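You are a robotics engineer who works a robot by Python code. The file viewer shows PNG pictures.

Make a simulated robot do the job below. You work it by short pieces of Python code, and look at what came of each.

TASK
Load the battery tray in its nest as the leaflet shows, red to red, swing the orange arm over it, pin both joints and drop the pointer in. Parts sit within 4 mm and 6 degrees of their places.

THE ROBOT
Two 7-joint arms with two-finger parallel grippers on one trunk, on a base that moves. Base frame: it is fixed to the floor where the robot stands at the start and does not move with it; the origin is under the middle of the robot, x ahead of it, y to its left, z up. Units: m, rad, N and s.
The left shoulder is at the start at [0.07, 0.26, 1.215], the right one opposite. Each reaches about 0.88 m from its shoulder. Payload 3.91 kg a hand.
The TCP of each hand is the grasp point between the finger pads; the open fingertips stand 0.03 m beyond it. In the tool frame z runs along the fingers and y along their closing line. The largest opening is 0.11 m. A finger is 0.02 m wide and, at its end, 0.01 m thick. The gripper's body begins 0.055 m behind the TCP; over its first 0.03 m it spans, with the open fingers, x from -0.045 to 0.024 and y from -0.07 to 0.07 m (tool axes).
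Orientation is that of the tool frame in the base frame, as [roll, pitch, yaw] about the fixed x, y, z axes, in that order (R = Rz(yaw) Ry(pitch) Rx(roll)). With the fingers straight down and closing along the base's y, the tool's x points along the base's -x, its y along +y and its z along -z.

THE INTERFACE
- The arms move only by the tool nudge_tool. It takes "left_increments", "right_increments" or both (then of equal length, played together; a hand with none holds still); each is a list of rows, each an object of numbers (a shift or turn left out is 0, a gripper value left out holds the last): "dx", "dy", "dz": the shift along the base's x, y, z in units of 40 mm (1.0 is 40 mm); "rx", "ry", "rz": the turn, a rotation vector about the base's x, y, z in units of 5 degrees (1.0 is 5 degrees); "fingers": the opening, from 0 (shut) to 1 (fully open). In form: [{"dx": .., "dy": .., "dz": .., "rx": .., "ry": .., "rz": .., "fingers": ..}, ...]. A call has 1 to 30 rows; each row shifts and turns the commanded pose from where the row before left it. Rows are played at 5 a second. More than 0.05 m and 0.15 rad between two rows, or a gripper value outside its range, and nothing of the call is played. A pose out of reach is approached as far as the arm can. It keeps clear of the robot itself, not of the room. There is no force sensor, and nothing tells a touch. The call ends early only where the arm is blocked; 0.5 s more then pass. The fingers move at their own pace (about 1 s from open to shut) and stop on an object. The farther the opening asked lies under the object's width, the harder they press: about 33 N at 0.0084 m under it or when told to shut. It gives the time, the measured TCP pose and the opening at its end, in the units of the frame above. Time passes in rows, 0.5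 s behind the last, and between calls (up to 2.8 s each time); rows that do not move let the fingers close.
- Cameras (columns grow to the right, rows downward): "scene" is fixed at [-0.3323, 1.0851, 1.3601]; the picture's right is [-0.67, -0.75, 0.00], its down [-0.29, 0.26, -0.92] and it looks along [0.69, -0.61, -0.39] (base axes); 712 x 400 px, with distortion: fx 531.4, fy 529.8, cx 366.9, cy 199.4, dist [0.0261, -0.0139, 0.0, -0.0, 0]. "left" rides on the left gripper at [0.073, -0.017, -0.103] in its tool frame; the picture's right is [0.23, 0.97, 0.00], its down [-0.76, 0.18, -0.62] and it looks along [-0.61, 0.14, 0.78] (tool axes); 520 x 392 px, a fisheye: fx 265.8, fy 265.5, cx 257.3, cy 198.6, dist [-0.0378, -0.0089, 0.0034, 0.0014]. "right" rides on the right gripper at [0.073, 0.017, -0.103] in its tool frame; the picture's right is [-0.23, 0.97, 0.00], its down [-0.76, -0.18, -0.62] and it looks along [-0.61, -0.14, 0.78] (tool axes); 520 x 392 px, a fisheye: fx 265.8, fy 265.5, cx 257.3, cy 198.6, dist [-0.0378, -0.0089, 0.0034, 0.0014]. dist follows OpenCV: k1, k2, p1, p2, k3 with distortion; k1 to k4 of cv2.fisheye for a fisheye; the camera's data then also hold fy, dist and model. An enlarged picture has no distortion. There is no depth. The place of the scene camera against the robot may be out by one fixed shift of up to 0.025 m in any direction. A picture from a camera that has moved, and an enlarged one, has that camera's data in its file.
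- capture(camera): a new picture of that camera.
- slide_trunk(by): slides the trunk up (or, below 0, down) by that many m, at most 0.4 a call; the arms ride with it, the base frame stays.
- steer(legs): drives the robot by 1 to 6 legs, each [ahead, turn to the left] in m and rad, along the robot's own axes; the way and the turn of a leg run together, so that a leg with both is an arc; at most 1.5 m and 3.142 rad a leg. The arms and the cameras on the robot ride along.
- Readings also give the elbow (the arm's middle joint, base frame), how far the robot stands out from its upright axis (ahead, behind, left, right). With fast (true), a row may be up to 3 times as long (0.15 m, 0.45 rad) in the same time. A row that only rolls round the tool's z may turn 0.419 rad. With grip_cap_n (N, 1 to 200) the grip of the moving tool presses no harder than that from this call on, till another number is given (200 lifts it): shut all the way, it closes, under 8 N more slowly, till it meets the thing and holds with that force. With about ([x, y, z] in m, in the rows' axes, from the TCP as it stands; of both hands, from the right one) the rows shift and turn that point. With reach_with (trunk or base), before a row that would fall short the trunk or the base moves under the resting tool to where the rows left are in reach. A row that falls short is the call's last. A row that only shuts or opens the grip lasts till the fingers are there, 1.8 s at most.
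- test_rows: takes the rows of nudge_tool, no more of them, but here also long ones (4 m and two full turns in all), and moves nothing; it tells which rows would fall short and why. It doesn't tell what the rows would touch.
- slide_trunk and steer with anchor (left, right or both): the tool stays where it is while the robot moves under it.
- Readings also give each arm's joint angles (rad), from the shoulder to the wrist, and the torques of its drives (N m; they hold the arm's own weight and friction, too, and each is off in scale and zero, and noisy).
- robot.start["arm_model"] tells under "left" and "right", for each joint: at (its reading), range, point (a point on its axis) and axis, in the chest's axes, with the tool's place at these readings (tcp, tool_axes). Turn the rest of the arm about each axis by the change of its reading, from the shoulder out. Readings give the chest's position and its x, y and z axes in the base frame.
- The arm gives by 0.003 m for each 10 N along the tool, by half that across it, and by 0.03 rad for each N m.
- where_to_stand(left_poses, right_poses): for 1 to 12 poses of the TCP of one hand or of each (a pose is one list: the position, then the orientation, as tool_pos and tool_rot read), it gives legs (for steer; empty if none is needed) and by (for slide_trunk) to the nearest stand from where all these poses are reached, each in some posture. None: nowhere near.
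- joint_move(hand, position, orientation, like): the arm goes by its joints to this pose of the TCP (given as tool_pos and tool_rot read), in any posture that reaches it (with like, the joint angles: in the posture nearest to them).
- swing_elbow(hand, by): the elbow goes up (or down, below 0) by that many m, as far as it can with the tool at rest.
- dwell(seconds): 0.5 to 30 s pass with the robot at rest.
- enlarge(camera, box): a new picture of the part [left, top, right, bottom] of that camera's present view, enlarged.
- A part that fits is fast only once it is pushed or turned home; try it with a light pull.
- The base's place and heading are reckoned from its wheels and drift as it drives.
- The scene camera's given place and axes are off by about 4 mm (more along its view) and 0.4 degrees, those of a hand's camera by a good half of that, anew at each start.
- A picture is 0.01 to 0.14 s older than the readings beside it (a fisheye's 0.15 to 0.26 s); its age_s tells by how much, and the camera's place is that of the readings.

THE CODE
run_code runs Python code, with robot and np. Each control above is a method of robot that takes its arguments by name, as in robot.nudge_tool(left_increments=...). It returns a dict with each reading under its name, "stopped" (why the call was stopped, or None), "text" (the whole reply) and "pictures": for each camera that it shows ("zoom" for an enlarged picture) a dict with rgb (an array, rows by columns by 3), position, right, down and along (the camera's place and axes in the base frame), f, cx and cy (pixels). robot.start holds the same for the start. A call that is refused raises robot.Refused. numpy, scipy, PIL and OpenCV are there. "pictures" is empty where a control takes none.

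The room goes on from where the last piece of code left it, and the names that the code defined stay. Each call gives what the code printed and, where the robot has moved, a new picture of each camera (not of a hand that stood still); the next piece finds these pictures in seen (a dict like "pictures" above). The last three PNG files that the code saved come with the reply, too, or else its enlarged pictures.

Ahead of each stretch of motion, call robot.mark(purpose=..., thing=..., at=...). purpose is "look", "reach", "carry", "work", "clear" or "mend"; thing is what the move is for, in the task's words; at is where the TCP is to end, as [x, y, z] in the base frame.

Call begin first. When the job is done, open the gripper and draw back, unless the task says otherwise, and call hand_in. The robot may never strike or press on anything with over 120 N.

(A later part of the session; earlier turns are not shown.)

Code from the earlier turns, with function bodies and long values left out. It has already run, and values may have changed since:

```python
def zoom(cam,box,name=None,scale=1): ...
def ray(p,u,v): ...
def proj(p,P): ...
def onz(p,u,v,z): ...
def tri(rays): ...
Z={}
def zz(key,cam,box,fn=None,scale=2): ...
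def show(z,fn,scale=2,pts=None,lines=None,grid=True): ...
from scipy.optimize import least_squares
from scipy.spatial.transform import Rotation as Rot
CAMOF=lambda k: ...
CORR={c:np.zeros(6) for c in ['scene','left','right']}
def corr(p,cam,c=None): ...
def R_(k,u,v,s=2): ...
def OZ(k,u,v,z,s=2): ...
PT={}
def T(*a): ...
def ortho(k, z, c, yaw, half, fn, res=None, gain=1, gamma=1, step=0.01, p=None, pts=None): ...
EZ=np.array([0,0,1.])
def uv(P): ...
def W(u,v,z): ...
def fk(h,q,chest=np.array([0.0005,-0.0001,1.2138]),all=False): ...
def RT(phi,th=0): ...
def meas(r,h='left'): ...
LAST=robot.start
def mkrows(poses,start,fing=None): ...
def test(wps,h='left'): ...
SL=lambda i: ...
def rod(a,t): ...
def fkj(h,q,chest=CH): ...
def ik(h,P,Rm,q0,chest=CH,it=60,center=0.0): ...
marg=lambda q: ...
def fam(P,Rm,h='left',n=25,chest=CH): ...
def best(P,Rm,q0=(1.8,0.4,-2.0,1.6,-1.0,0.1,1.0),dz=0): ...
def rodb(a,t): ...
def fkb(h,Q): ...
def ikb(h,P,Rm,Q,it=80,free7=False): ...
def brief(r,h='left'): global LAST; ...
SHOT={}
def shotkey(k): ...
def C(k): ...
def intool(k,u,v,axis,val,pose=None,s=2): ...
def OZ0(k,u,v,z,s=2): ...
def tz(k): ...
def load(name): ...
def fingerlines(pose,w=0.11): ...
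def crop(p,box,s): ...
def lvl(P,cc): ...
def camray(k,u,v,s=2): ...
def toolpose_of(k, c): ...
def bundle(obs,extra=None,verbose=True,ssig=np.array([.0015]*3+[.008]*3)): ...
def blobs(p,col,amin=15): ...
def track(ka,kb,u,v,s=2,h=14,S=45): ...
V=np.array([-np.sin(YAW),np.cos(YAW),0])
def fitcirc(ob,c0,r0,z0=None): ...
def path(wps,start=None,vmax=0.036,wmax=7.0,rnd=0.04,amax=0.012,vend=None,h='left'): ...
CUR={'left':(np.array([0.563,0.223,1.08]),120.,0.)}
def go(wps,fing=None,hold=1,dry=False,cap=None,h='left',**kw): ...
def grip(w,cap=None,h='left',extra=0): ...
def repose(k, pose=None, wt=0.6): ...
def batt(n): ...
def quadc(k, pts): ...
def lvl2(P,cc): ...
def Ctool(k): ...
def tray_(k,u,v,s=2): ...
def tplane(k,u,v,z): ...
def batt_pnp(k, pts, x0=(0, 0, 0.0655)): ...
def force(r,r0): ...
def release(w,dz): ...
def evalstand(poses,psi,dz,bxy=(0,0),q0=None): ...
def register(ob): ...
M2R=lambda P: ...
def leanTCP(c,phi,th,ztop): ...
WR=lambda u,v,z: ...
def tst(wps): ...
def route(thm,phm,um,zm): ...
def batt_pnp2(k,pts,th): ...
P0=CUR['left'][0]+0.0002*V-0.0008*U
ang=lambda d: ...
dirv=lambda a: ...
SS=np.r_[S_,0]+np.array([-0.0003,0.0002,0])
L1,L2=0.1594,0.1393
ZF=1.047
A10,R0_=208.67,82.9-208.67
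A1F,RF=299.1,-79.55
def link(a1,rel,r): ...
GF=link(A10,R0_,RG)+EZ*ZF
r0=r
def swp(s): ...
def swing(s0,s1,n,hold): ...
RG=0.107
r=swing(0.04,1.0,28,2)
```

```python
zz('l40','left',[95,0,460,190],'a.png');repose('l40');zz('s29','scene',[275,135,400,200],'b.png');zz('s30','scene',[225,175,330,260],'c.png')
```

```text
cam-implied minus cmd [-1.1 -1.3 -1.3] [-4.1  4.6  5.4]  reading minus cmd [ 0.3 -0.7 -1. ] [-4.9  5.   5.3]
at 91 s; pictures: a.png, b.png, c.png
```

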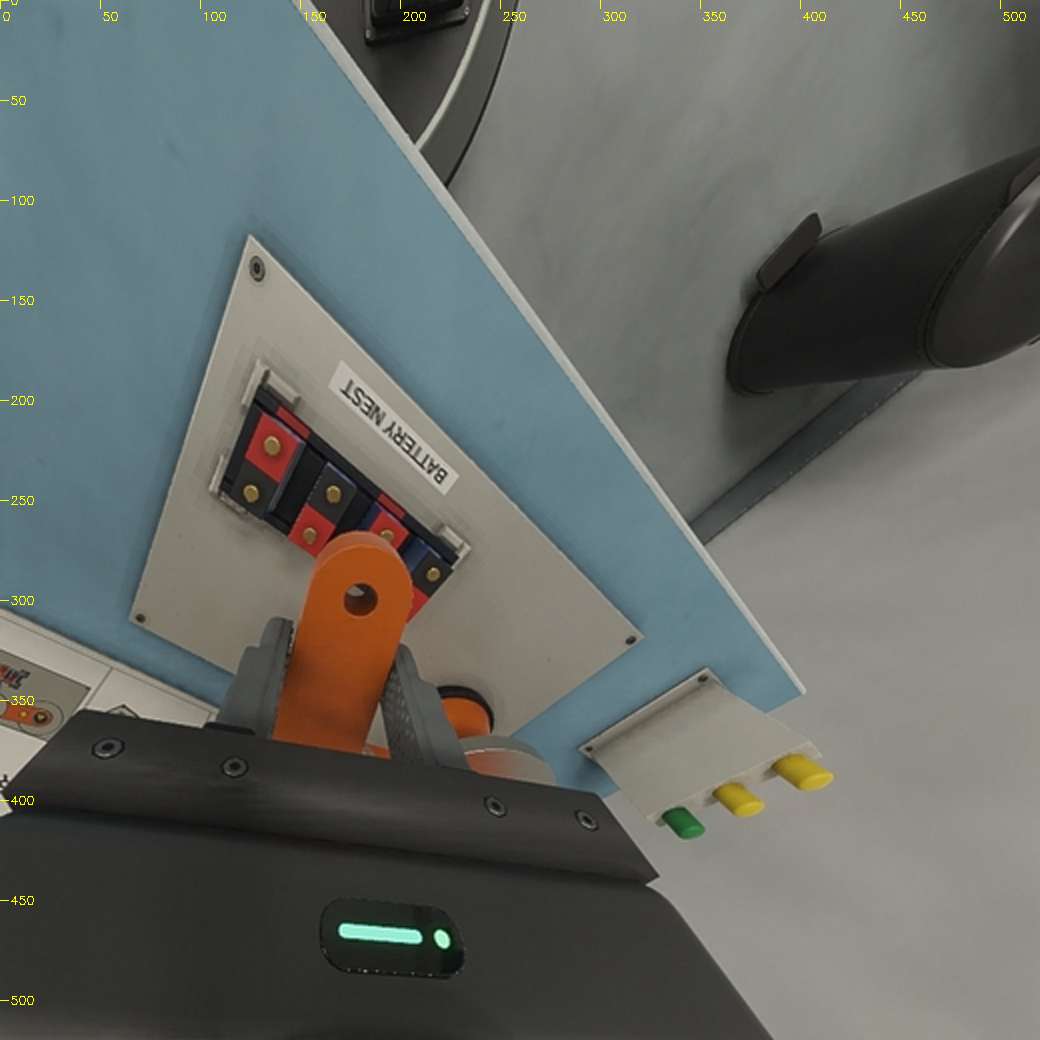

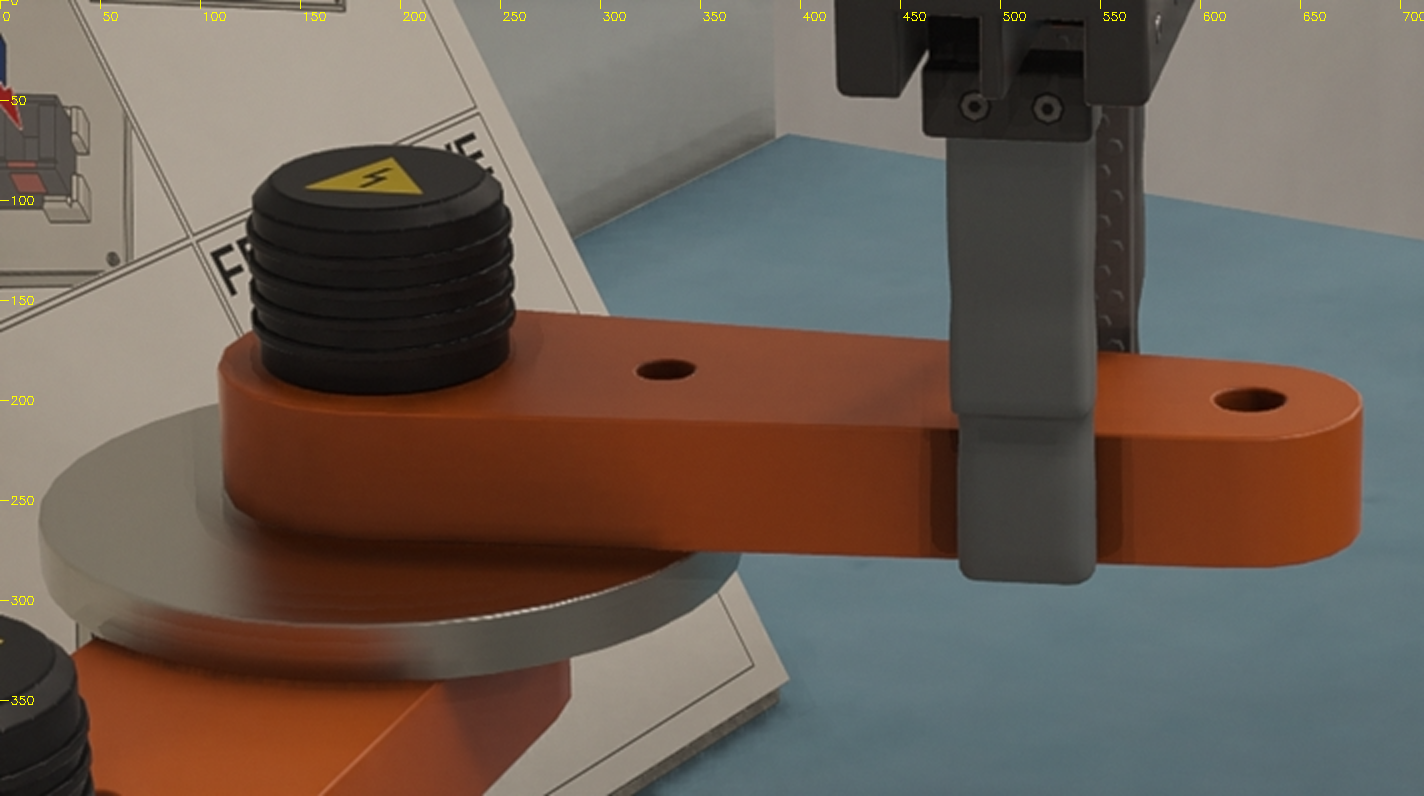

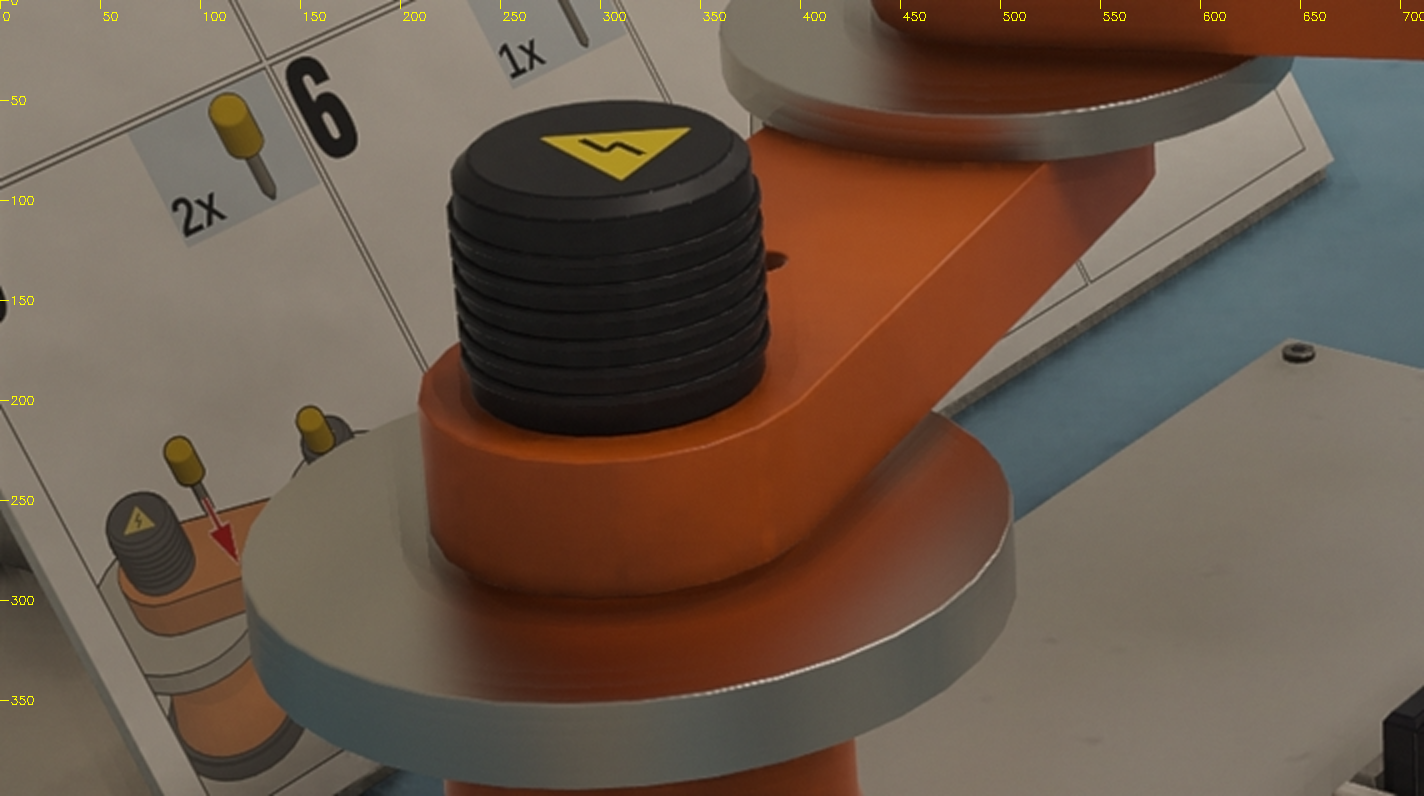

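```python
def selfreg(keys,ob):
    # pose correction of one hand shot from mapped landmarks; stores it in SHOT so that C(k) is in the map frame
    sk=shotkey(keys[0]);rays=[(PT[n],k,camray(k,u,v)) for n,k,u,v in ob]
    def f(x):
        q=corr(Z[keys[0]],'left',CORR['left']+x);Rm=np.stack([q['right'],q['down'],q['along']],1)
        return np.r_[np.concatenate([np.cross(P-q['position'],Rm@d)/0.0004 for P,k,d in rays]),x[:3]/0.003,x[3:]/0.004]
    s=least_squares(f,np.zeros(6),x_scale=0.001)
    for k in keys:SHOT[shotkey(k)]=s.x
    q=corr(Z[keys[0]],'left',np.zeros(6));Rm=np.stack([q['right'],q['down'],q['along']],1)
    print('shot dp',np.round(Rm@s.x[:3]*1000,1),'dr',np.round(Rm@s.x[3:]*1000,1),'res',np.round(np.linalg.norm(s.fun[:-6].reshape(-1,3),axis=1)*0.4,2))
selfreg(['l39','l40'],[('sNR','l40',257,268),('sFR','l40',140,618),('sNL','l40',631,640),('LNL','l39',794,199),('LFL','l39',751,256),('LNR','l40',342,360),('LFR','l40',328,383)])
H3f,e=T(('l39',507,562),('s29',1249,399));print('H3',H3f,e,uv(H3f),'hand only',OZ('l39',507,562,1.0376))
print('H2 scene',OZ('s29',666,369,1.0376),'H3 scene',OZ('s29',1249,399,1.0376))
terms=[uv(OZ('l39',*a,0.9385)) for a in [(250,114),(188,251),(427,254),(359,373),(717,486)]];print('terminals',np.array(terms))
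def solve2(H3):
    d=(H3-SS)[:2];rel=-np.degrees(np.arccos((d@d-L1**2-L2**2)/(2*L1*L2)));a1=ang(d)-np.degrees(np.arctan2(L2*np.sin(np.radians(rel)),L1+L2*np.cos(np.radians(rel))));return a1,rel
print('from H3',solve2(H3f))
eD2,_=fitcirc([('s29',40,530),('s29',70,465),('s29',150,422),('s29',130,598),('s29',290,622),('s29',480,619),('s29',620,597),('s29',700,565)],[0.43,0.563,1.0138],0.0565,1.0138);print(eD2,_,ang(eD2[:2]-SS[:2]),np.linalg.norm(eD2[:2]-SS[:2]))
print('motor centre scene',OZ('s29',377,177,1.0682),link(A1F,RF,0),link(A1F,RF,0.0456))
t0=np.array([OZ('s10',*a,1.0464) for a in [(540,106),(665,70),(665,124)]]);t1=np.array([OZ('s30',*a,1.0464) for a in [(621,181),(540,137),(691,127)]])
a=(t0-t0.mean(0))[:,:2];b=(t1-t1.mean(0))[:,:2];print('triangle turn',np.degrees(np.arctan2(np.cross(a,b).sum(),(a*b).sum())),'wanted',A1F-A10)
```

```text
shot dp [ 0.8 -0.1  0.5] dr [0.2 3.2 2. ] res [0.65 0.38 0.24 0.25 0.12 0.82 1.37]
H3 [0.3234 0.4746 1.0381] [0.06 0.06] [0.0006 0.0004 1.0381] hand only [0.3234 0.4747 1.0376]
H2 scene [0.3975 0.5328 1.0376] H3 scene [0.3245 0.4736 1.0376]
terminals [[-0.0119 -0.0557  0.9385]
 [ 0.0122 -0.0559  0.9385]
 [-0.0122 -0.019   0.9385]
 [ 0.0118 -0.019   0.9385]
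 [-0.0124  0.0554  0.9385]]
from H3 (np.float64(299.2005130881363), np.float64(-79.61188120226406))
[0.4314 0.5605 0.0587] [ 0.5 -0.2 -0.4  1.2 -1.2 -1.1  0.8  0.3] 298.9331135405542 0.16217667500035585
motor centre scene [0.4314 0.5633 1.0682] [0.4305 0.5632 0.    ] [0.3953 0.5342 0.    ]
triangle turn 90.55887593877755 wanted 90.43000000000004
at 91 s; pictures: none, as the robot has not moved
```

```python
PIN=[T(('s4',*a),('l4',*b))[0] for a,b in [((878,300),(853,509)),((652,212),(727,701)),((440,131),(630,849))]];print(PIN)
H1f=SS+0.0517*dirv(299.2);H2f=link(299.2,-79.6,0.0456)
def cont(wps,psi,dz,q0,n=6):
    Rz=Rot.from_euler('z',-psi,degrees=True).as_matrix();q=np.array(q0)[None];out=[];prev=wps[0]
    for w in wps:
        m=9
        for s in np.linspace(0,1,n+1)[1:]:
            p=prev[0]+(w[0]-prev[0])*s;ph=prev[1]+(w[1]-prev[1])*s
            q,M,_=ikb('left',(Rz@(p-EZ*(1.2138+dz)))[None],(Rz@RT(ph))[None],q,it=16);m=min(m,M[0])
        out.append(m);prev=w
    return np.round(out,2),q
xy=lambda P,z:np.r_[P[:2],z]
for psi in (-20,-10,0,10):
  for dz in (0.14,0.06):
    st=Rot.from_euler('z',psi+30.3,degrees=True).apply(xy(CUR['left'][0],1.11))
    w=[(st,219.5+psi+30.3),(xy(PIN[0],0.987),160),(xy(PIN[0],1.09),160),(xy(H1f,1.11),135),(xy(H1f,1.04),135),(xy(PIN[1],0.987),160),(xy(H2f,1.14),185),(xy(H2f,1.07),185),(xy(PIN[2],0.987),165),(xy(PIN[2],1.12),165),(xy(H3f,1.18),165),(xy(H3f,1.07),165)]
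    m,q=cont(w,psi,dz,LAST['left_joint angles']);print(psi,dz,m,np.round(q,2))
```

```text
[array([0.1199, 0.844 , 0.9758]), array([0.1626, 0.8584, 0.9758]), array([0.2049, 0.873 , 0.9757])]
-20 0.14 [ 0.17  0.01  0.14  0.34  0.48 -0.06  0.37  0.43 -0.13 -0.08  0.07  0.07] [[ 0.61  2.12 -1.33  2.39 -0.82 -0.1   1.95]]
-20 0.06 [0.   0.05 0.33 0.25 0.33 0.25 0.24 0.29 0.16 0.27 0.07 0.07] [[ 0.68  2.28 -1.1   2.44 -0.99  0.14  2.  ]]
-10 0.14 [0.17 0.23 0.37 0.43 0.48 0.43 0.44 0.45 0.57 0.62 0.1  0.1 ] [[ 0.06  1.99 -0.67  2.37 -0.85 -0.09  2.09]]
-10 0.06 [0.   0.1  0.42 0.34 0.41 0.51 0.36 0.37 0.46 0.52 0.15 0.09] [[ 0.25  2.14 -0.62  2.42 -0.96  0.15  2.13]]
0 0.14 [0.17 0.27 0.61 0.51 0.45 0.58 0.44 0.46 0.08 0.31 0.17 0.17] [[-0.56  2.05  0.03  2.29 -0.88 -0.04  2.16]]
0 0.06 [0.   0.15 0.49 0.38 0.4  0.55 0.33 0.35 0.48 0.52 0.22 0.17] [[-0.26  2.13 -0.03  2.34 -0.97  0.18  2.2 ]]
10 0.14 [ 0.17  0.13 -0.05 -0.06  0.18  0.27  0.1   0.21  0.23 -0.02 -0.05  0.17] [[ 1.99  1.08 -2.24  2.17 -1.22 -0.    2.16]]
10 0.06 [0.   0.19 0.5  0.26 0.28 0.38 0.22 0.24 0.15 0.24 0.24 0.27] [[-0.66  2.24  0.45  2.22 -1.01  0.22  2.21]]
at 91 s; pictures: none, as the robot has not moved
```

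```python
robot.mark(purpose='clear',thing='orange arm',at=xy(CUR['left'][0],1.10).tolist())
release(0.066,0.0)
r=go([(xy(CUR['left'][0],1.10),219.55,0)],hold=0)
h0=np.arctan2(r['chest axes'][0][1],r['chest axes'][0][0])
robot.mark(purpose='reach',thing='yellow pin',at=xy(PIN[0],0.987).tolist())
r=robot.steer(legs=[[0,0.44]]);brief(r);print(r['chest axes'])
r=robot.dwell(seconds=0.5);brief(r)
h1=np.arctan2(r['chest axes'][0][1],r['chest axes'][0][0]);print(np.degrees([h0,h1]))
pp=Rot.from_euler('z',h1-h0).apply(CUR['left'][0]);print(pp)
CUR['left']=((pp*2+meas(r)[0])/3,219.55+np.degrees(h1-h0),0.);print(CUR)
zz('s31','scene',[275,135,400,200],'b.png');print(track('s29','s31',1249,399),track('s29','s31',666,369),track('s29','s31',377,177))
zz('l41','left',[60,60,500,220],'a.png');repose('l41')
```

```text
t 92.8 stop None p [0.3486 0.4942 1.0463] phi -140.26 z-axis [ 0.0041  0.0013 -1.    ] w 0.0661
  q [0.716, 2.241, -1.752, 2.231, -0.569, -0.061, 2.695] tq [-3.8, 14.77, 2.75, 0.67, -0.2, 0.02, -0.1] el [0.2311, 0.5315, 1.514] chest [-0.0, 0.0002, 1.3564] base [-0.0031, -0.0019, -0.526]
5 rows; every row is in reach
t 94.1 stop None p [0.3479 0.495  1.0992] phi -140.55 z-axis [ 0.0005  0.0025 -1.    ] w 0.0661
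  q [0.648, 2.368, -1.609, 2.279, -0.623, 0.054, 2.716] tq [-4.97, 14.78, 2.79, 0.09, -0.34, -0.03, -0.1] el [0.2061, 0.5136, 1.5529] chest [-0.0001, 0.0002, 1.3564] base [-0.0031, -0.0019, -0.526]
  err mm [-0.1 -0.1 -0.8]
t 96.0 stop None p [0.106  0.5958 1.0993] phi -115.45 z-axis [-0.0006  0.0025 -1.    ] w 0.0661
  q [0.648, 2.367, -1.606, 2.278, -0.623, 0.056, 2.717] tq [-4.96, 14.75, 2.48, 0.17, -0.3, -0.25, 0.0] el [-0.0283, 0.5538, 1.5533] chest [0.0011, -0.0016, 1.3554] base [0.0011, 0.0026, -0.094]
[[0.9958, -0.092, -0.0006], [0.092, 0.9958, 0.0004], [0.0006, -0.0005, 1.0]]
t 96.5 stop None p [0.1058 0.5962 1.099 ] phi -115.45 z-axis [-0.0006  0.0025 -1.    ] w 0.0661
  q [0.646, 2.367, -1.606, 2.278, -0.623, 0.056, 2.719] tq [-4.44, 15.18, 2.97, 0.29, -0.25, -0.1, -0.06] el [-0.0283, 0.5538, 1.5533] chest [-0.0003, 0.0001, 1.3546] base [0.0011, 0.0026, -0.094]
[-30.3113  -5.3132]
[0.1062 0.5957 1.1   ]
{'left': (array([0.1061, 0.5959, 1.0997]), np.float64(244.5480703902314), 0.0)}
(('s31', np.float32(1250.2), np.float32(399.1)), 1.0) (('s31', np.float32(668.7), np.float32(369.2)), 0.99) (('s31', np.float32(378.7), np.float32(177.1)), 1.0)
cam-implied minus cmd [ 0.2 -0.9 -0.3] [ 3.3 -0.4  1.3]  reading minus cmd [-0.3  0.3 -0.7] [2.5 0.6 0. ]
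at 96 s; pictures: scene, right, left, b.png, a.png
```

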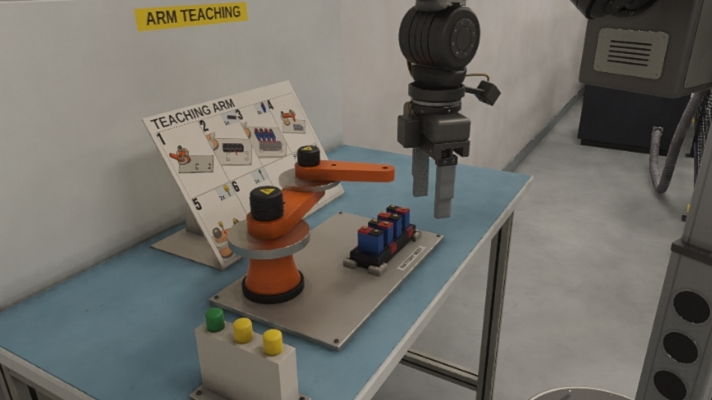

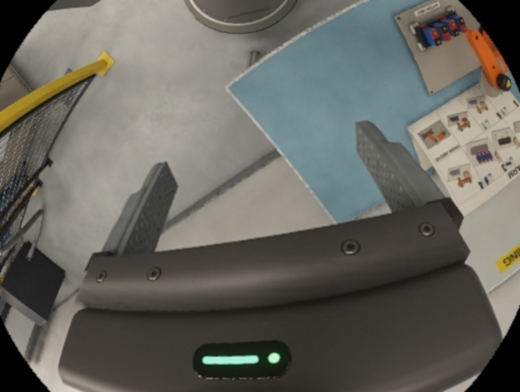

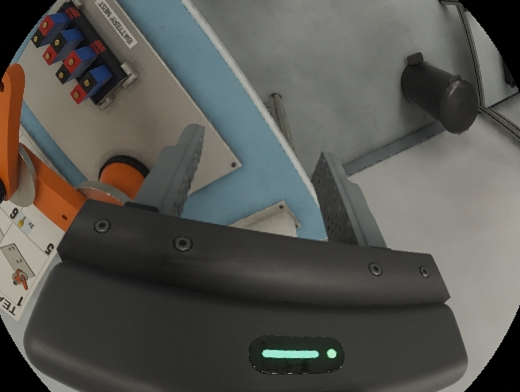

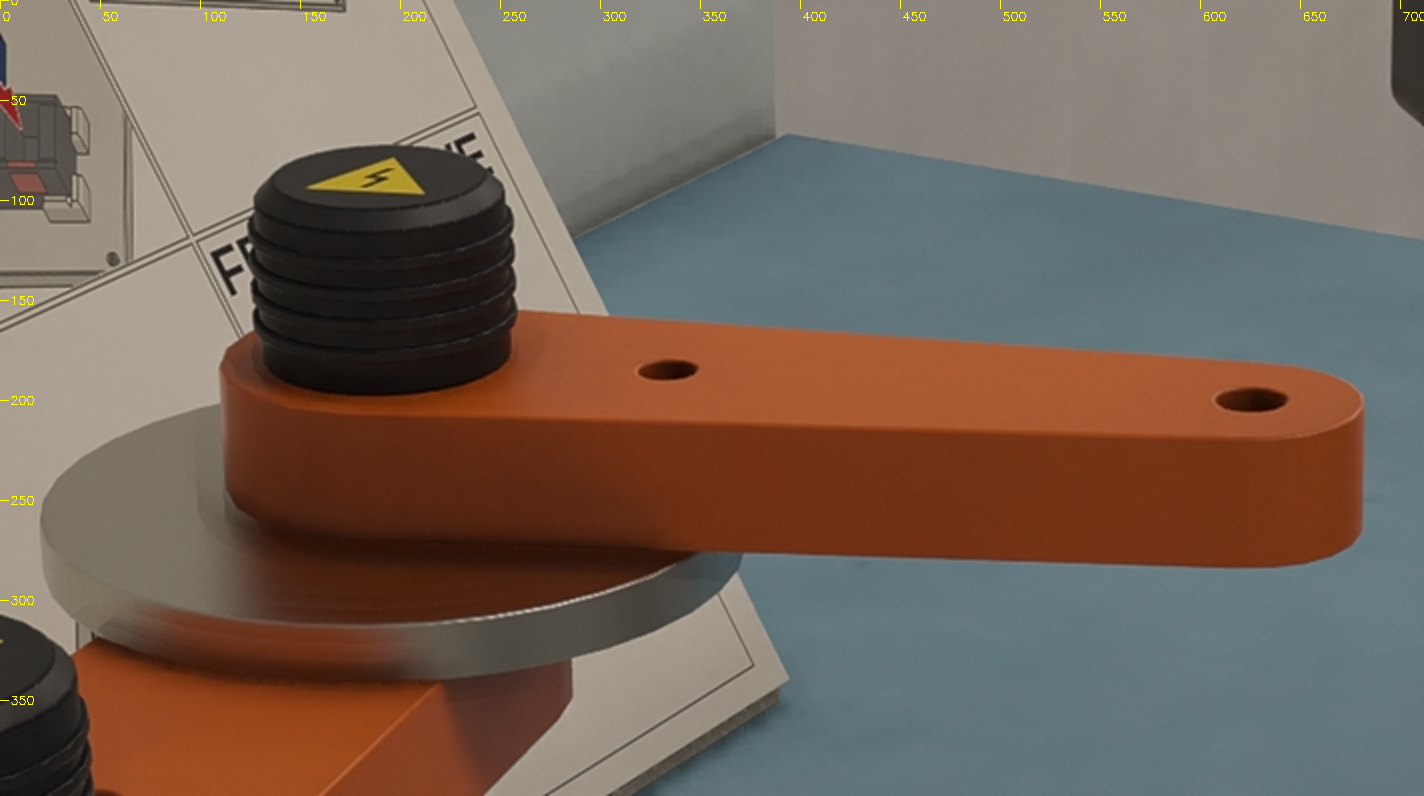

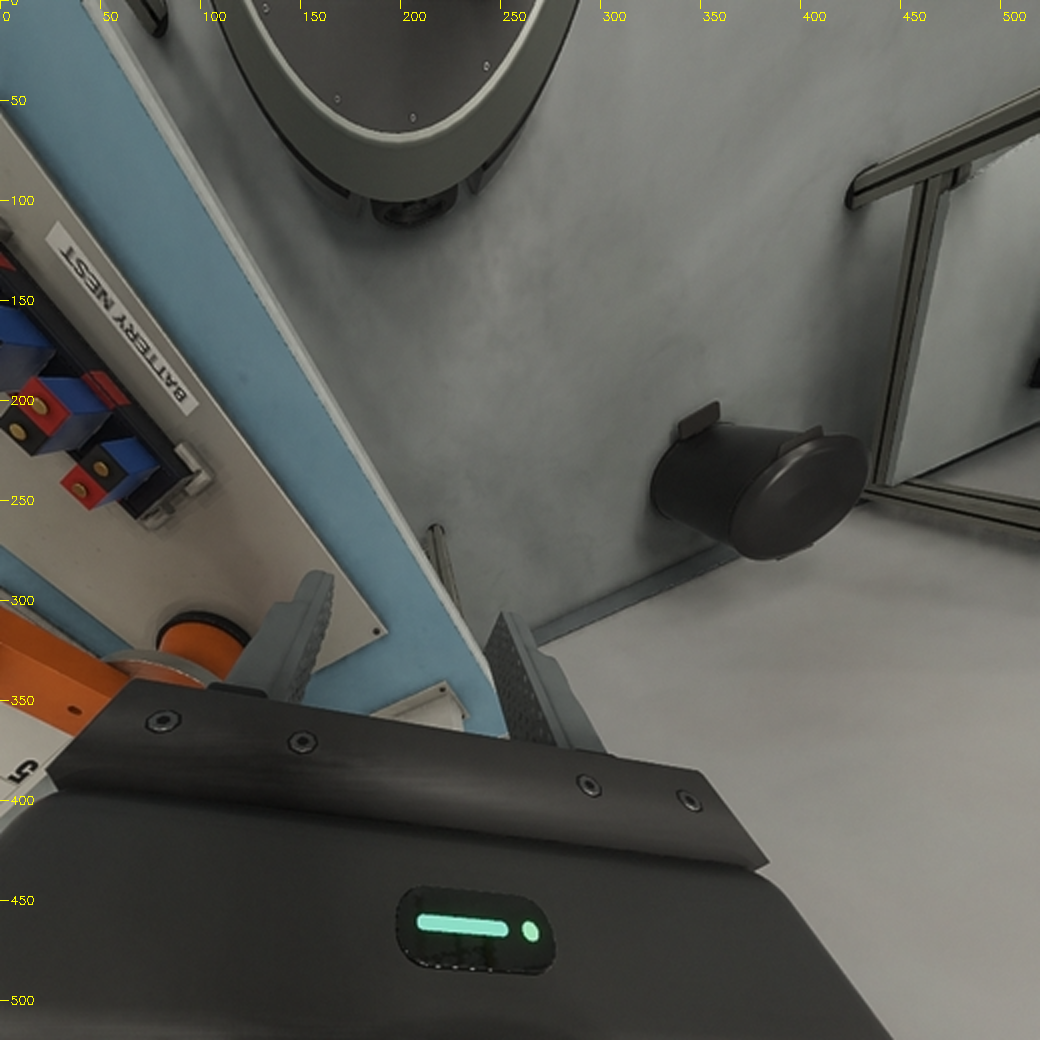

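```python
zz('l42','left',[195,130,335,240],'a.png');repose('l42')
REG=register([('sNL','l41',377,631),('st3','l41',442,689),('LNL','l41',199,405),('LFL','l41',186,416),('LNR','l41',55,221),('LFR','l41',45,238)])
for n,P in [('pin',PIN[0]),('H1',H1f),('H3',H3f)]:print(n,np.round((M2R(P)-P)*1000,1))
print('side wall foot',[uv(OZ('l41',*a,0)) for a in [(540,632),(725,548)]])
w=[(xy(PIN[0],1.05),160),(xy(PIN[0],0.987),160),(xy(PIN[0],1.06),160),(xy(H1f,1.12),135),(xy(H1f,1.04),135),(xy(H1f,1.09),135),(xy(PIN[1],1.06),160),(xy(PIN[1],0.987),160),(xy(PIN[1],1.08),160),(xy(H2f,1.14),185),(xy(H2f,1.07),185),(xy(H2f,1.12),185),(xy(PIN[2],1.08),165),(xy(PIN[2],0.987),165),(xy(PIN[2],1.12),165),(xy(H3f,1.18),165),(xy(H3f,1.07),165),(xy(H3f,1.18),165)]
print(tst(w))
```

```text
cam-implied minus cmd [ 0.2 -0.9 -0.3] [ 3.3 -0.4  1.3]  reading minus cmd [-0.3  0.3 -0.7] [2.5 0.6 0. ]
fit [ 1.13 -0.74  1.03 -0.34  1.18  0.08] res [0.68 0.55 0.63 0.2  1.28 1.02]
pin [ 0.3 -0.6  0. ]
H1 [ 0.4 -0.3  0. ]
H3 [ 0.6 -0.4  0. ]
side wall foot [array([-0.2537,  1.0078,  0.    ]), array([-0.8793,  1.01  ,  0.    ])]
every row is in reach
at 96 s; pictures: scene, a.png
```

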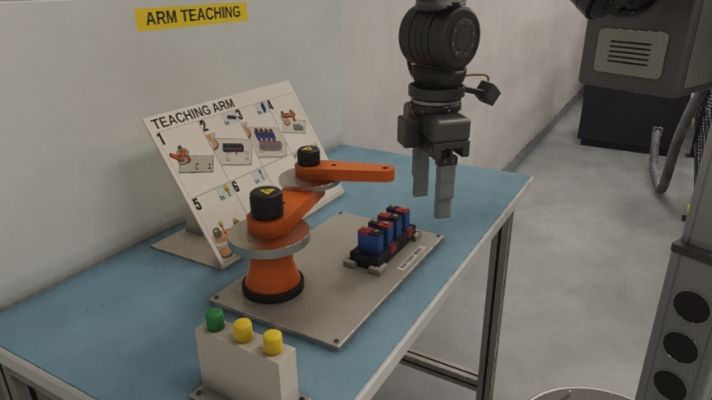

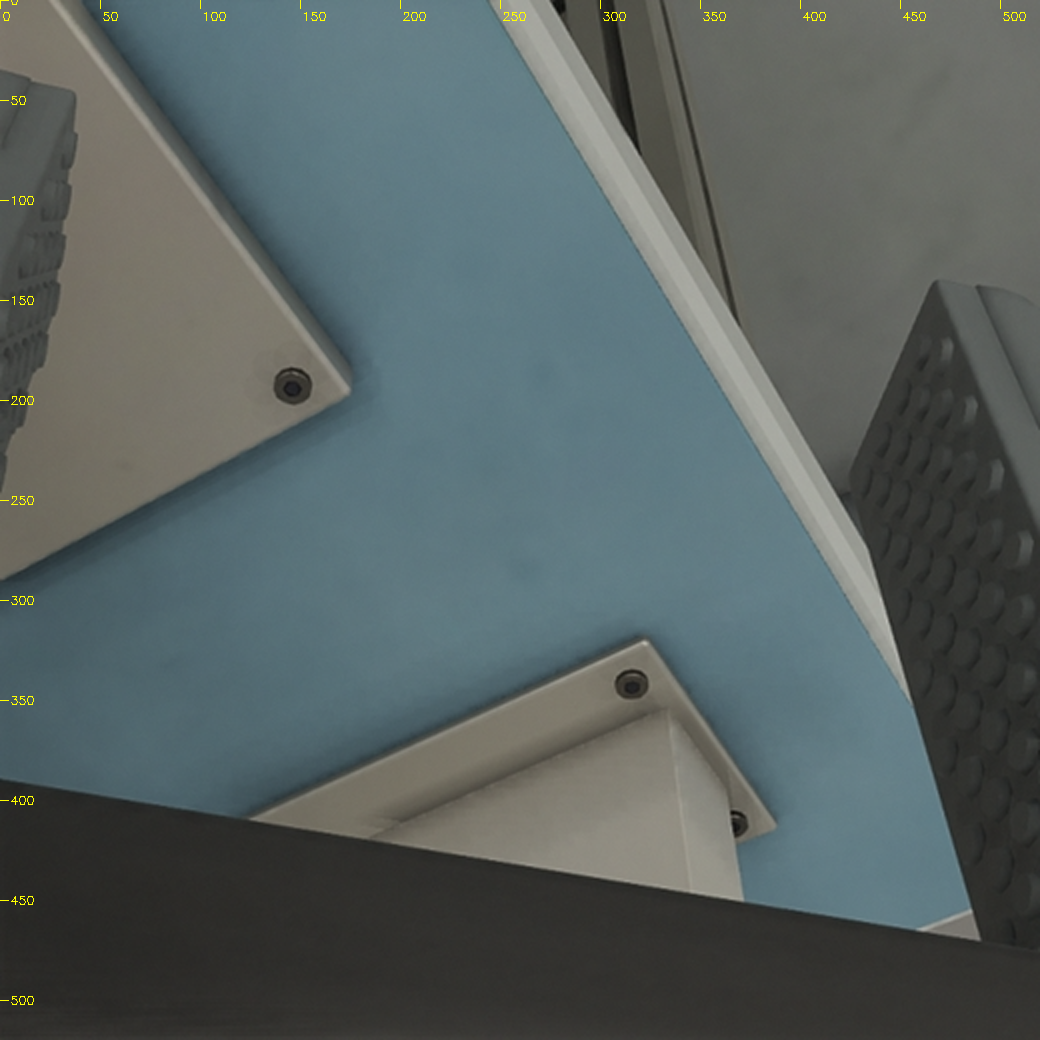

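```python
GP=xy(M2R(PIN[0]),0.987)
robot.mark(purpose='reach',thing='yellow pin',at=GP.tolist())
r=go([(xy(GP,1.05),160,0),(GP,160,0)],rnd=0.03,fing=0.036,hold=3)
zz('l43','left',[205,90,325,210],'a.png');repose('l43');zz('s32','scene',[180,285,330,385],'b.png')
```

```text
21 rows; every row is in reach
t 100.8 stop None p [0.1206 0.8436 0.9873] phi 160.20 z-axis [ 0.0042 -0.0032 -1.    ] w 0.0361
  q [0.515, 1.794, -1.909, 1.103, -0.229, 0.656, 1.101] tq [-1.38, 24.88, 0.05, -3.89, -0.33, -0.14, -0.1] el [0.0917, 0.6297, 1.3994] chest [-0.0005, 0.0003, 1.3546] base [0.0011, 0.0026, -0.094]
  err mm [0.5 0.2 0.3]
cam-implied minus cmd [1.1 0.4 0.2] [-3.2 -5.4  1.9]  reading minus cmd [0.5 0.2 0.3] [-3.2 -4.2  3.5]
at 101 s; pictures: scene, left, a.png, b.png
```

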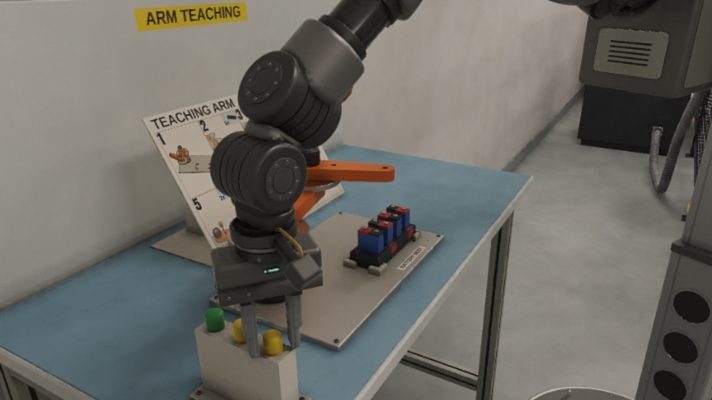

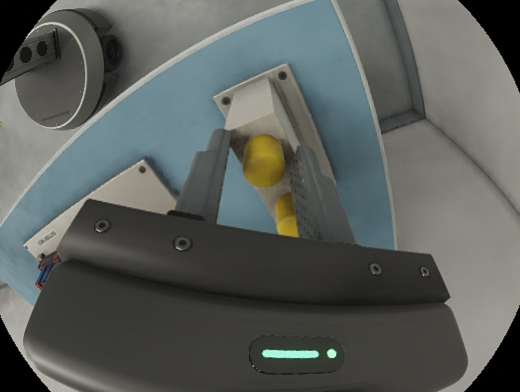

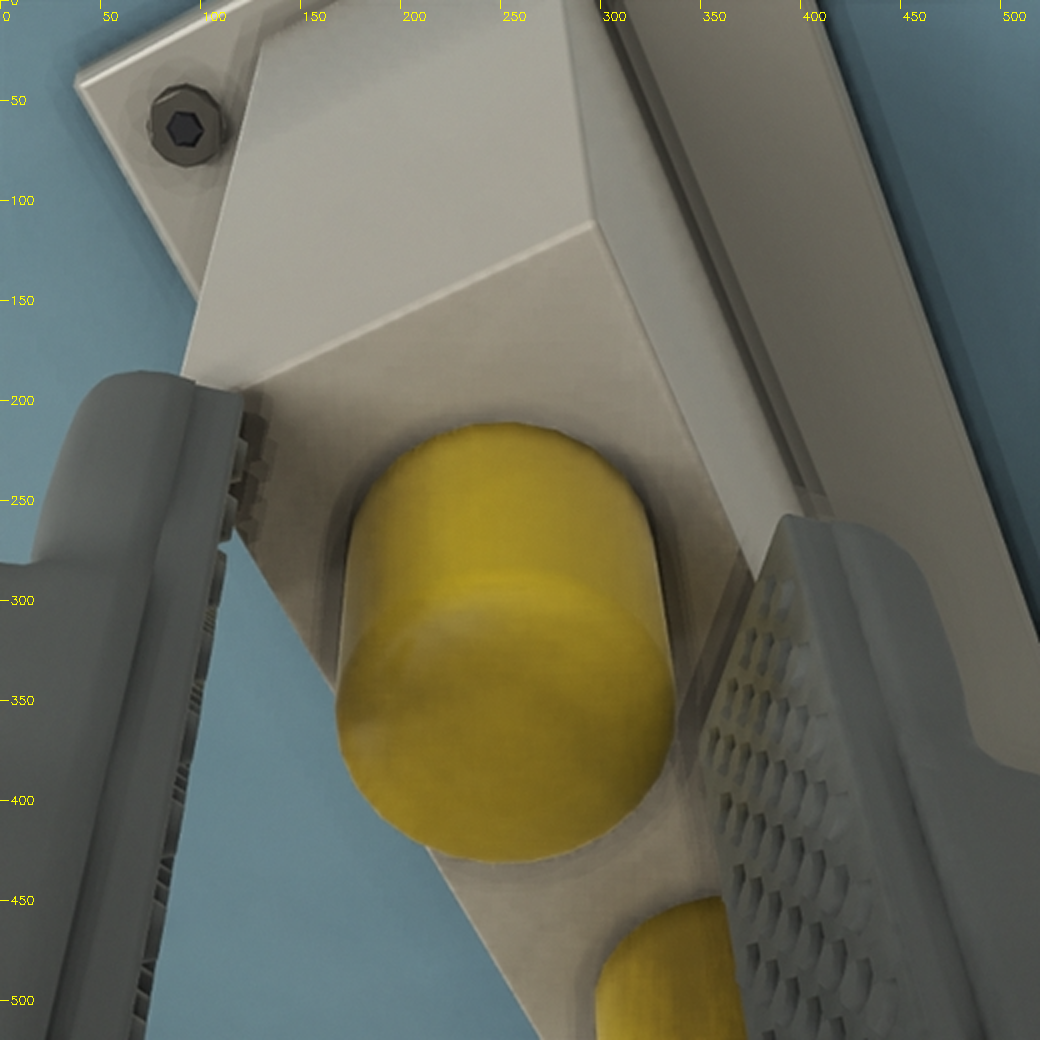

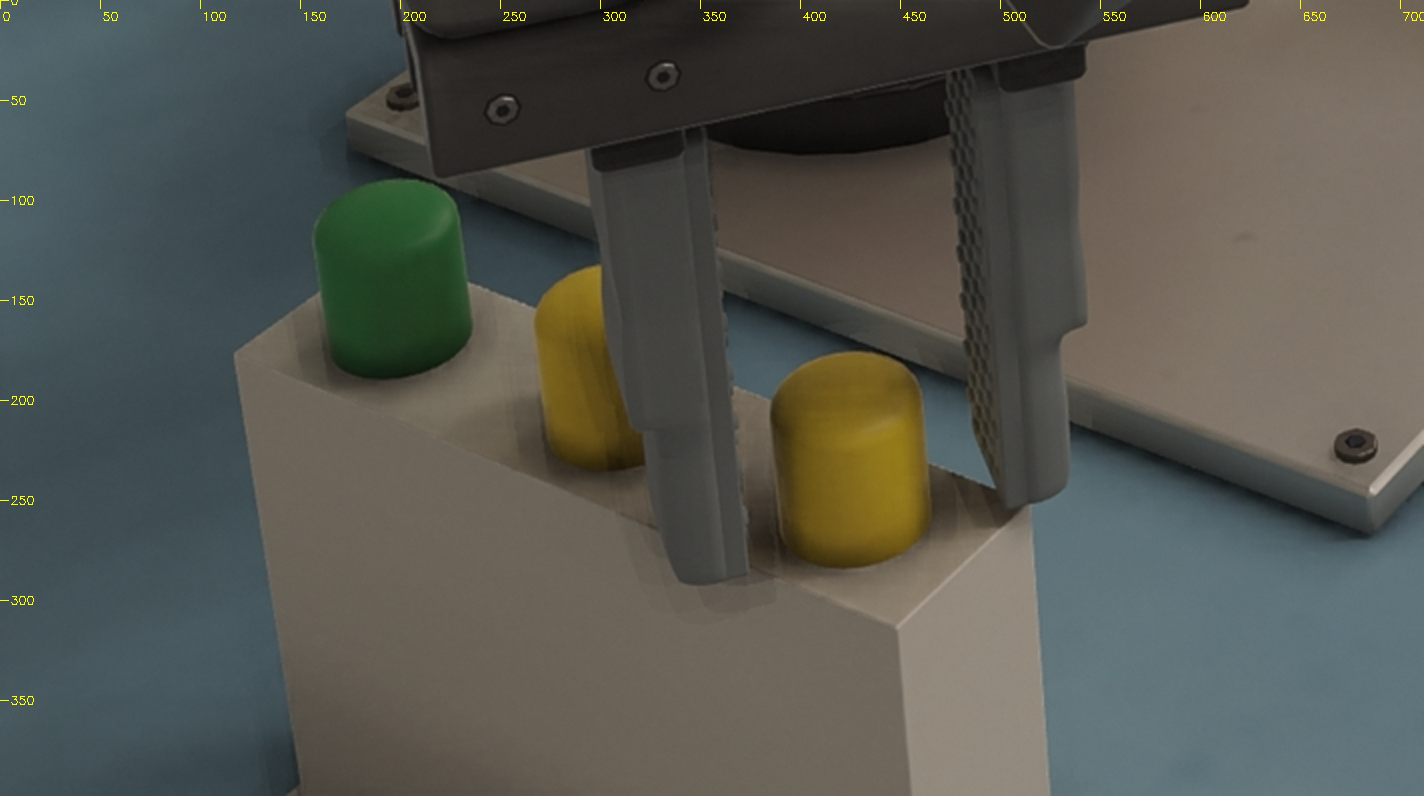

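```python
def tcirc(k,pts,z,r0=None):
    P=np.array([tplane(k,*a,z)[:2] for a in pts])
    s=least_squares(lambda x:np.linalg.norm(P-x[:2],axis=1)-(r0 or x[2]),np.r_[P.mean(0),0.01][:2 if r0 else 3]);return s.x
cb=tcirc('l43',[(352,520),(400,455),(500,422),(600,455),(648,515)],0.987-0.9545);ct=tcirc('l43',[(337,715),(372,805),(430,848),(500,863),(580,847),(640,800),(675,710)],0.987-0.975);print(cb,ct)
if np.abs(ct[:2]).max()<0.0025:
    r=grip(0.0,cap=20)
    if 0.014<r['left_grip_width']<0.024:
        H1r=M2R(SS+0.0517*dirv(299.1))
        robot.mark(purpose='carry',thing='yellow pin',at=xy(H1r,1.038).tolist())
        r=go([(xy(GP,1.085),160,0),(xy(GP*0.45+H1r*0.55+np.array([-0.01,-0.03,0]),1.135),147,0),(xy(H1r,1.135),135,0),(xy(H1r,1.098),135,0)],rnd=[0.03,0.08,0.025],hold=3)
        if r:
            zz('l44','left',[205,50,345,200],'a.png');repose('l44');zz('s33','scene',[235,130,335,225],'b.png')
```

```text
[-0.0002  0.0012  0.0112] [-0.0005  0.0013  0.0108]
t 102.0 stop None p [0.1209 0.844  0.9875] phi 160.20 z-axis [ 0.0032 -0.0029 -1.    ] w 0.0206
  q [0.513, 1.796, -1.906, 1.103, -0.23, 0.656, 1.1] tq [-1.46, 23.92, 0.29, -2.7, -0.4, 0.04, -0.08] el [0.0917, 0.6297, 1.3994] chest [0.0012, 0.0012, 1.3554] base [0.0011, 0.0026, -0.094]
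  err mm [0.8 0.6 0.5]
20 rows; every row is in reach
t 106.1 stop None p [0.3793 0.6573 1.0961] phi 135.05 z-axis [-0.0004 -0.0018 -1.    ] w 0.0206
  q [-0.298, 2.091, -0.539, 1.682, -0.656, 0.41, 1.124] tq [9.63, 22.12, 3.04, -2.54, -0.33, -0.14, -0.09] el [0.2006, 0.5797, 1.5147] chest [0.0014, 0.0009, 1.3559] base [0.0011, 0.0026, -0.094]
  err mm [ 0.7  0.4 -1.9]
cam-implied minus cmd [ 0.  -0.5 -1.1] [-3.7 -0.   1.7]  reading minus cmd [ 0.7  0.4 -1.9] [-1.8  0.4  0.8]
at 106 s; pictures: scene, left, a.png, b.png
```

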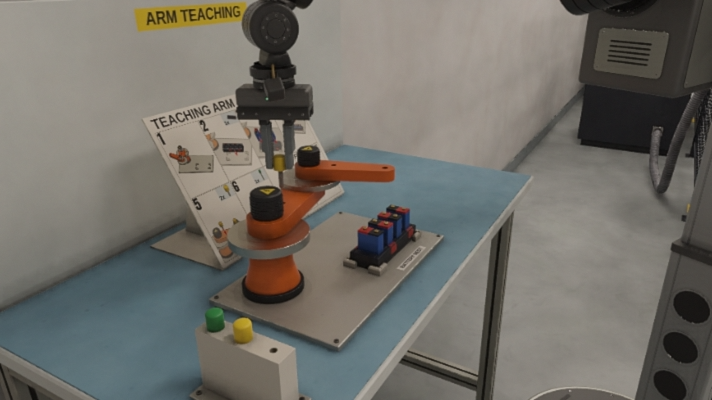

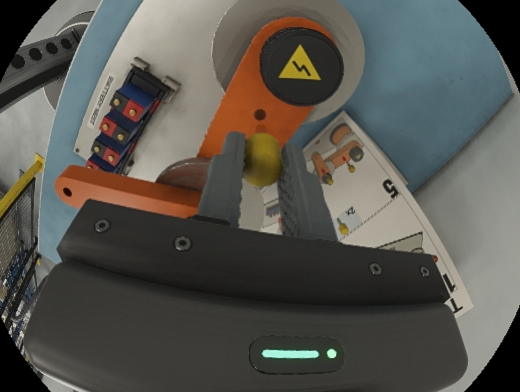

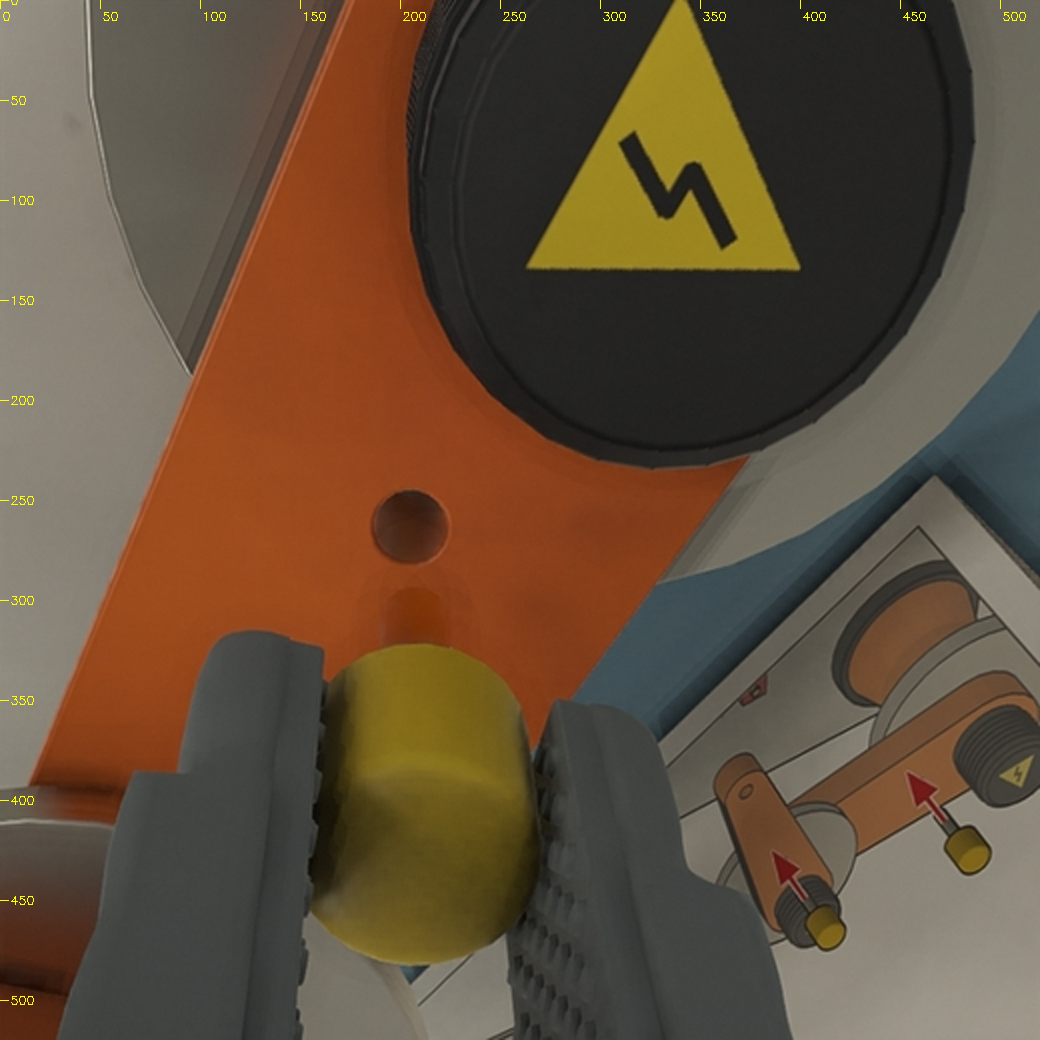

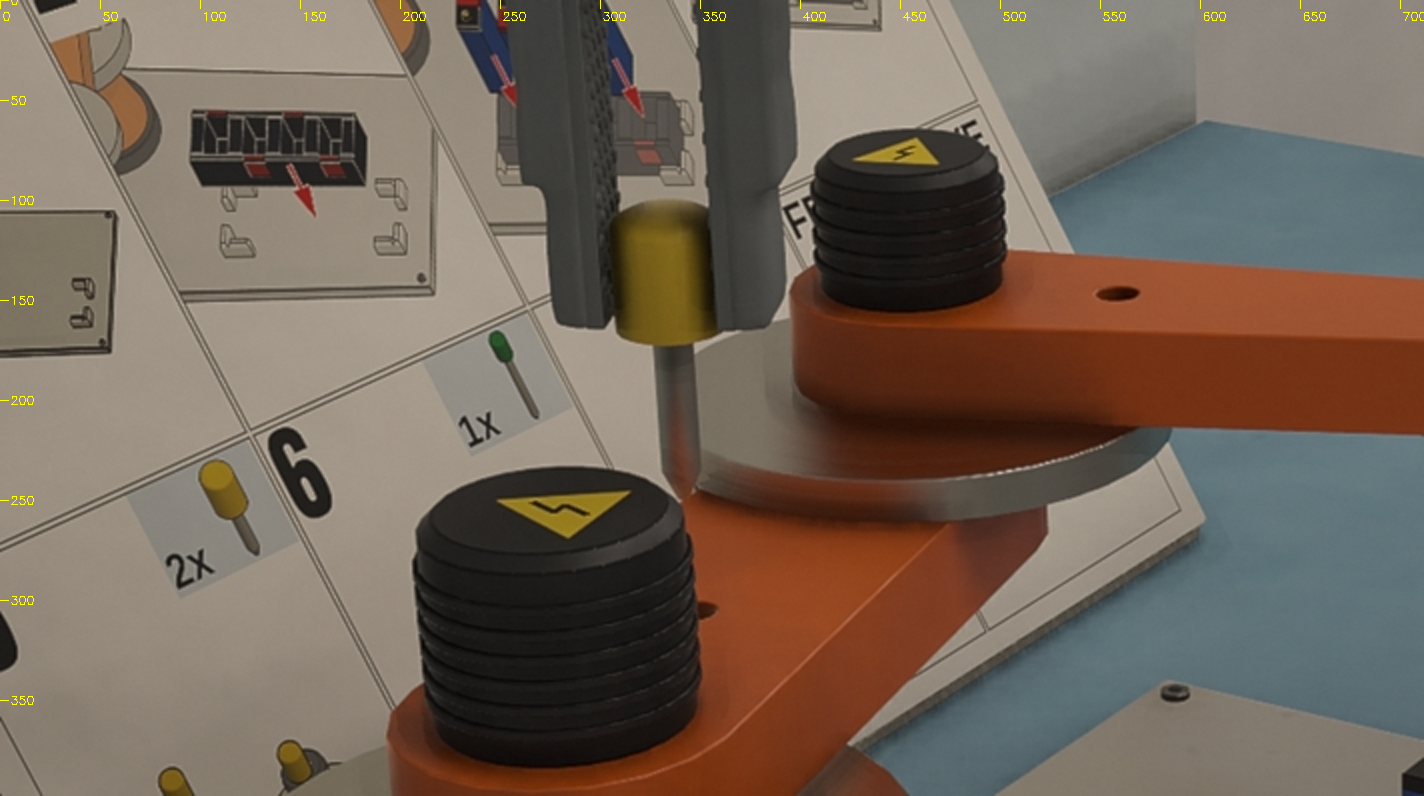

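```python
zz('l45','left',[232,98,292,158]);repose('l45')
z=dict(Z['l45']);z['rgb']=np.clip((z['rgb']/255.*1.5)**0.9*255,0,255).astype(np.uint8);show(z,'a.png')
zz('s34','scene',[260,160,310,212],'b.png')
p,Rt=Z['l45']['tool']
def nearaxis(k,u,v,P):  # point on a ray nearest to the vertical through P
    o,d=R_(k,u,v);t=((P-o)[:2]@d[:2])/(d[:2]@d[:2]);return o+t*d
print('tip',nearaxis('s33',684,499,p),'tcp',p)
print('hole',OZ('l44',411,527,1.0039),H1r)
```

```text
cam-implied minus cmd [ 0.  -0.5 -1.1] [-3.7 -0.   1.7]  reading minus cmd [ 0.7  0.4 -1.9] [-1.8  0.4  0.8]
tip [0.379  0.6574 1.0282] tcp [0.3787 0.6569 1.0974]
hole [0.379  0.6567 1.0039] [0.3786 0.6569 0.    ]
at 106 s; pictures: a.png, b.png
```

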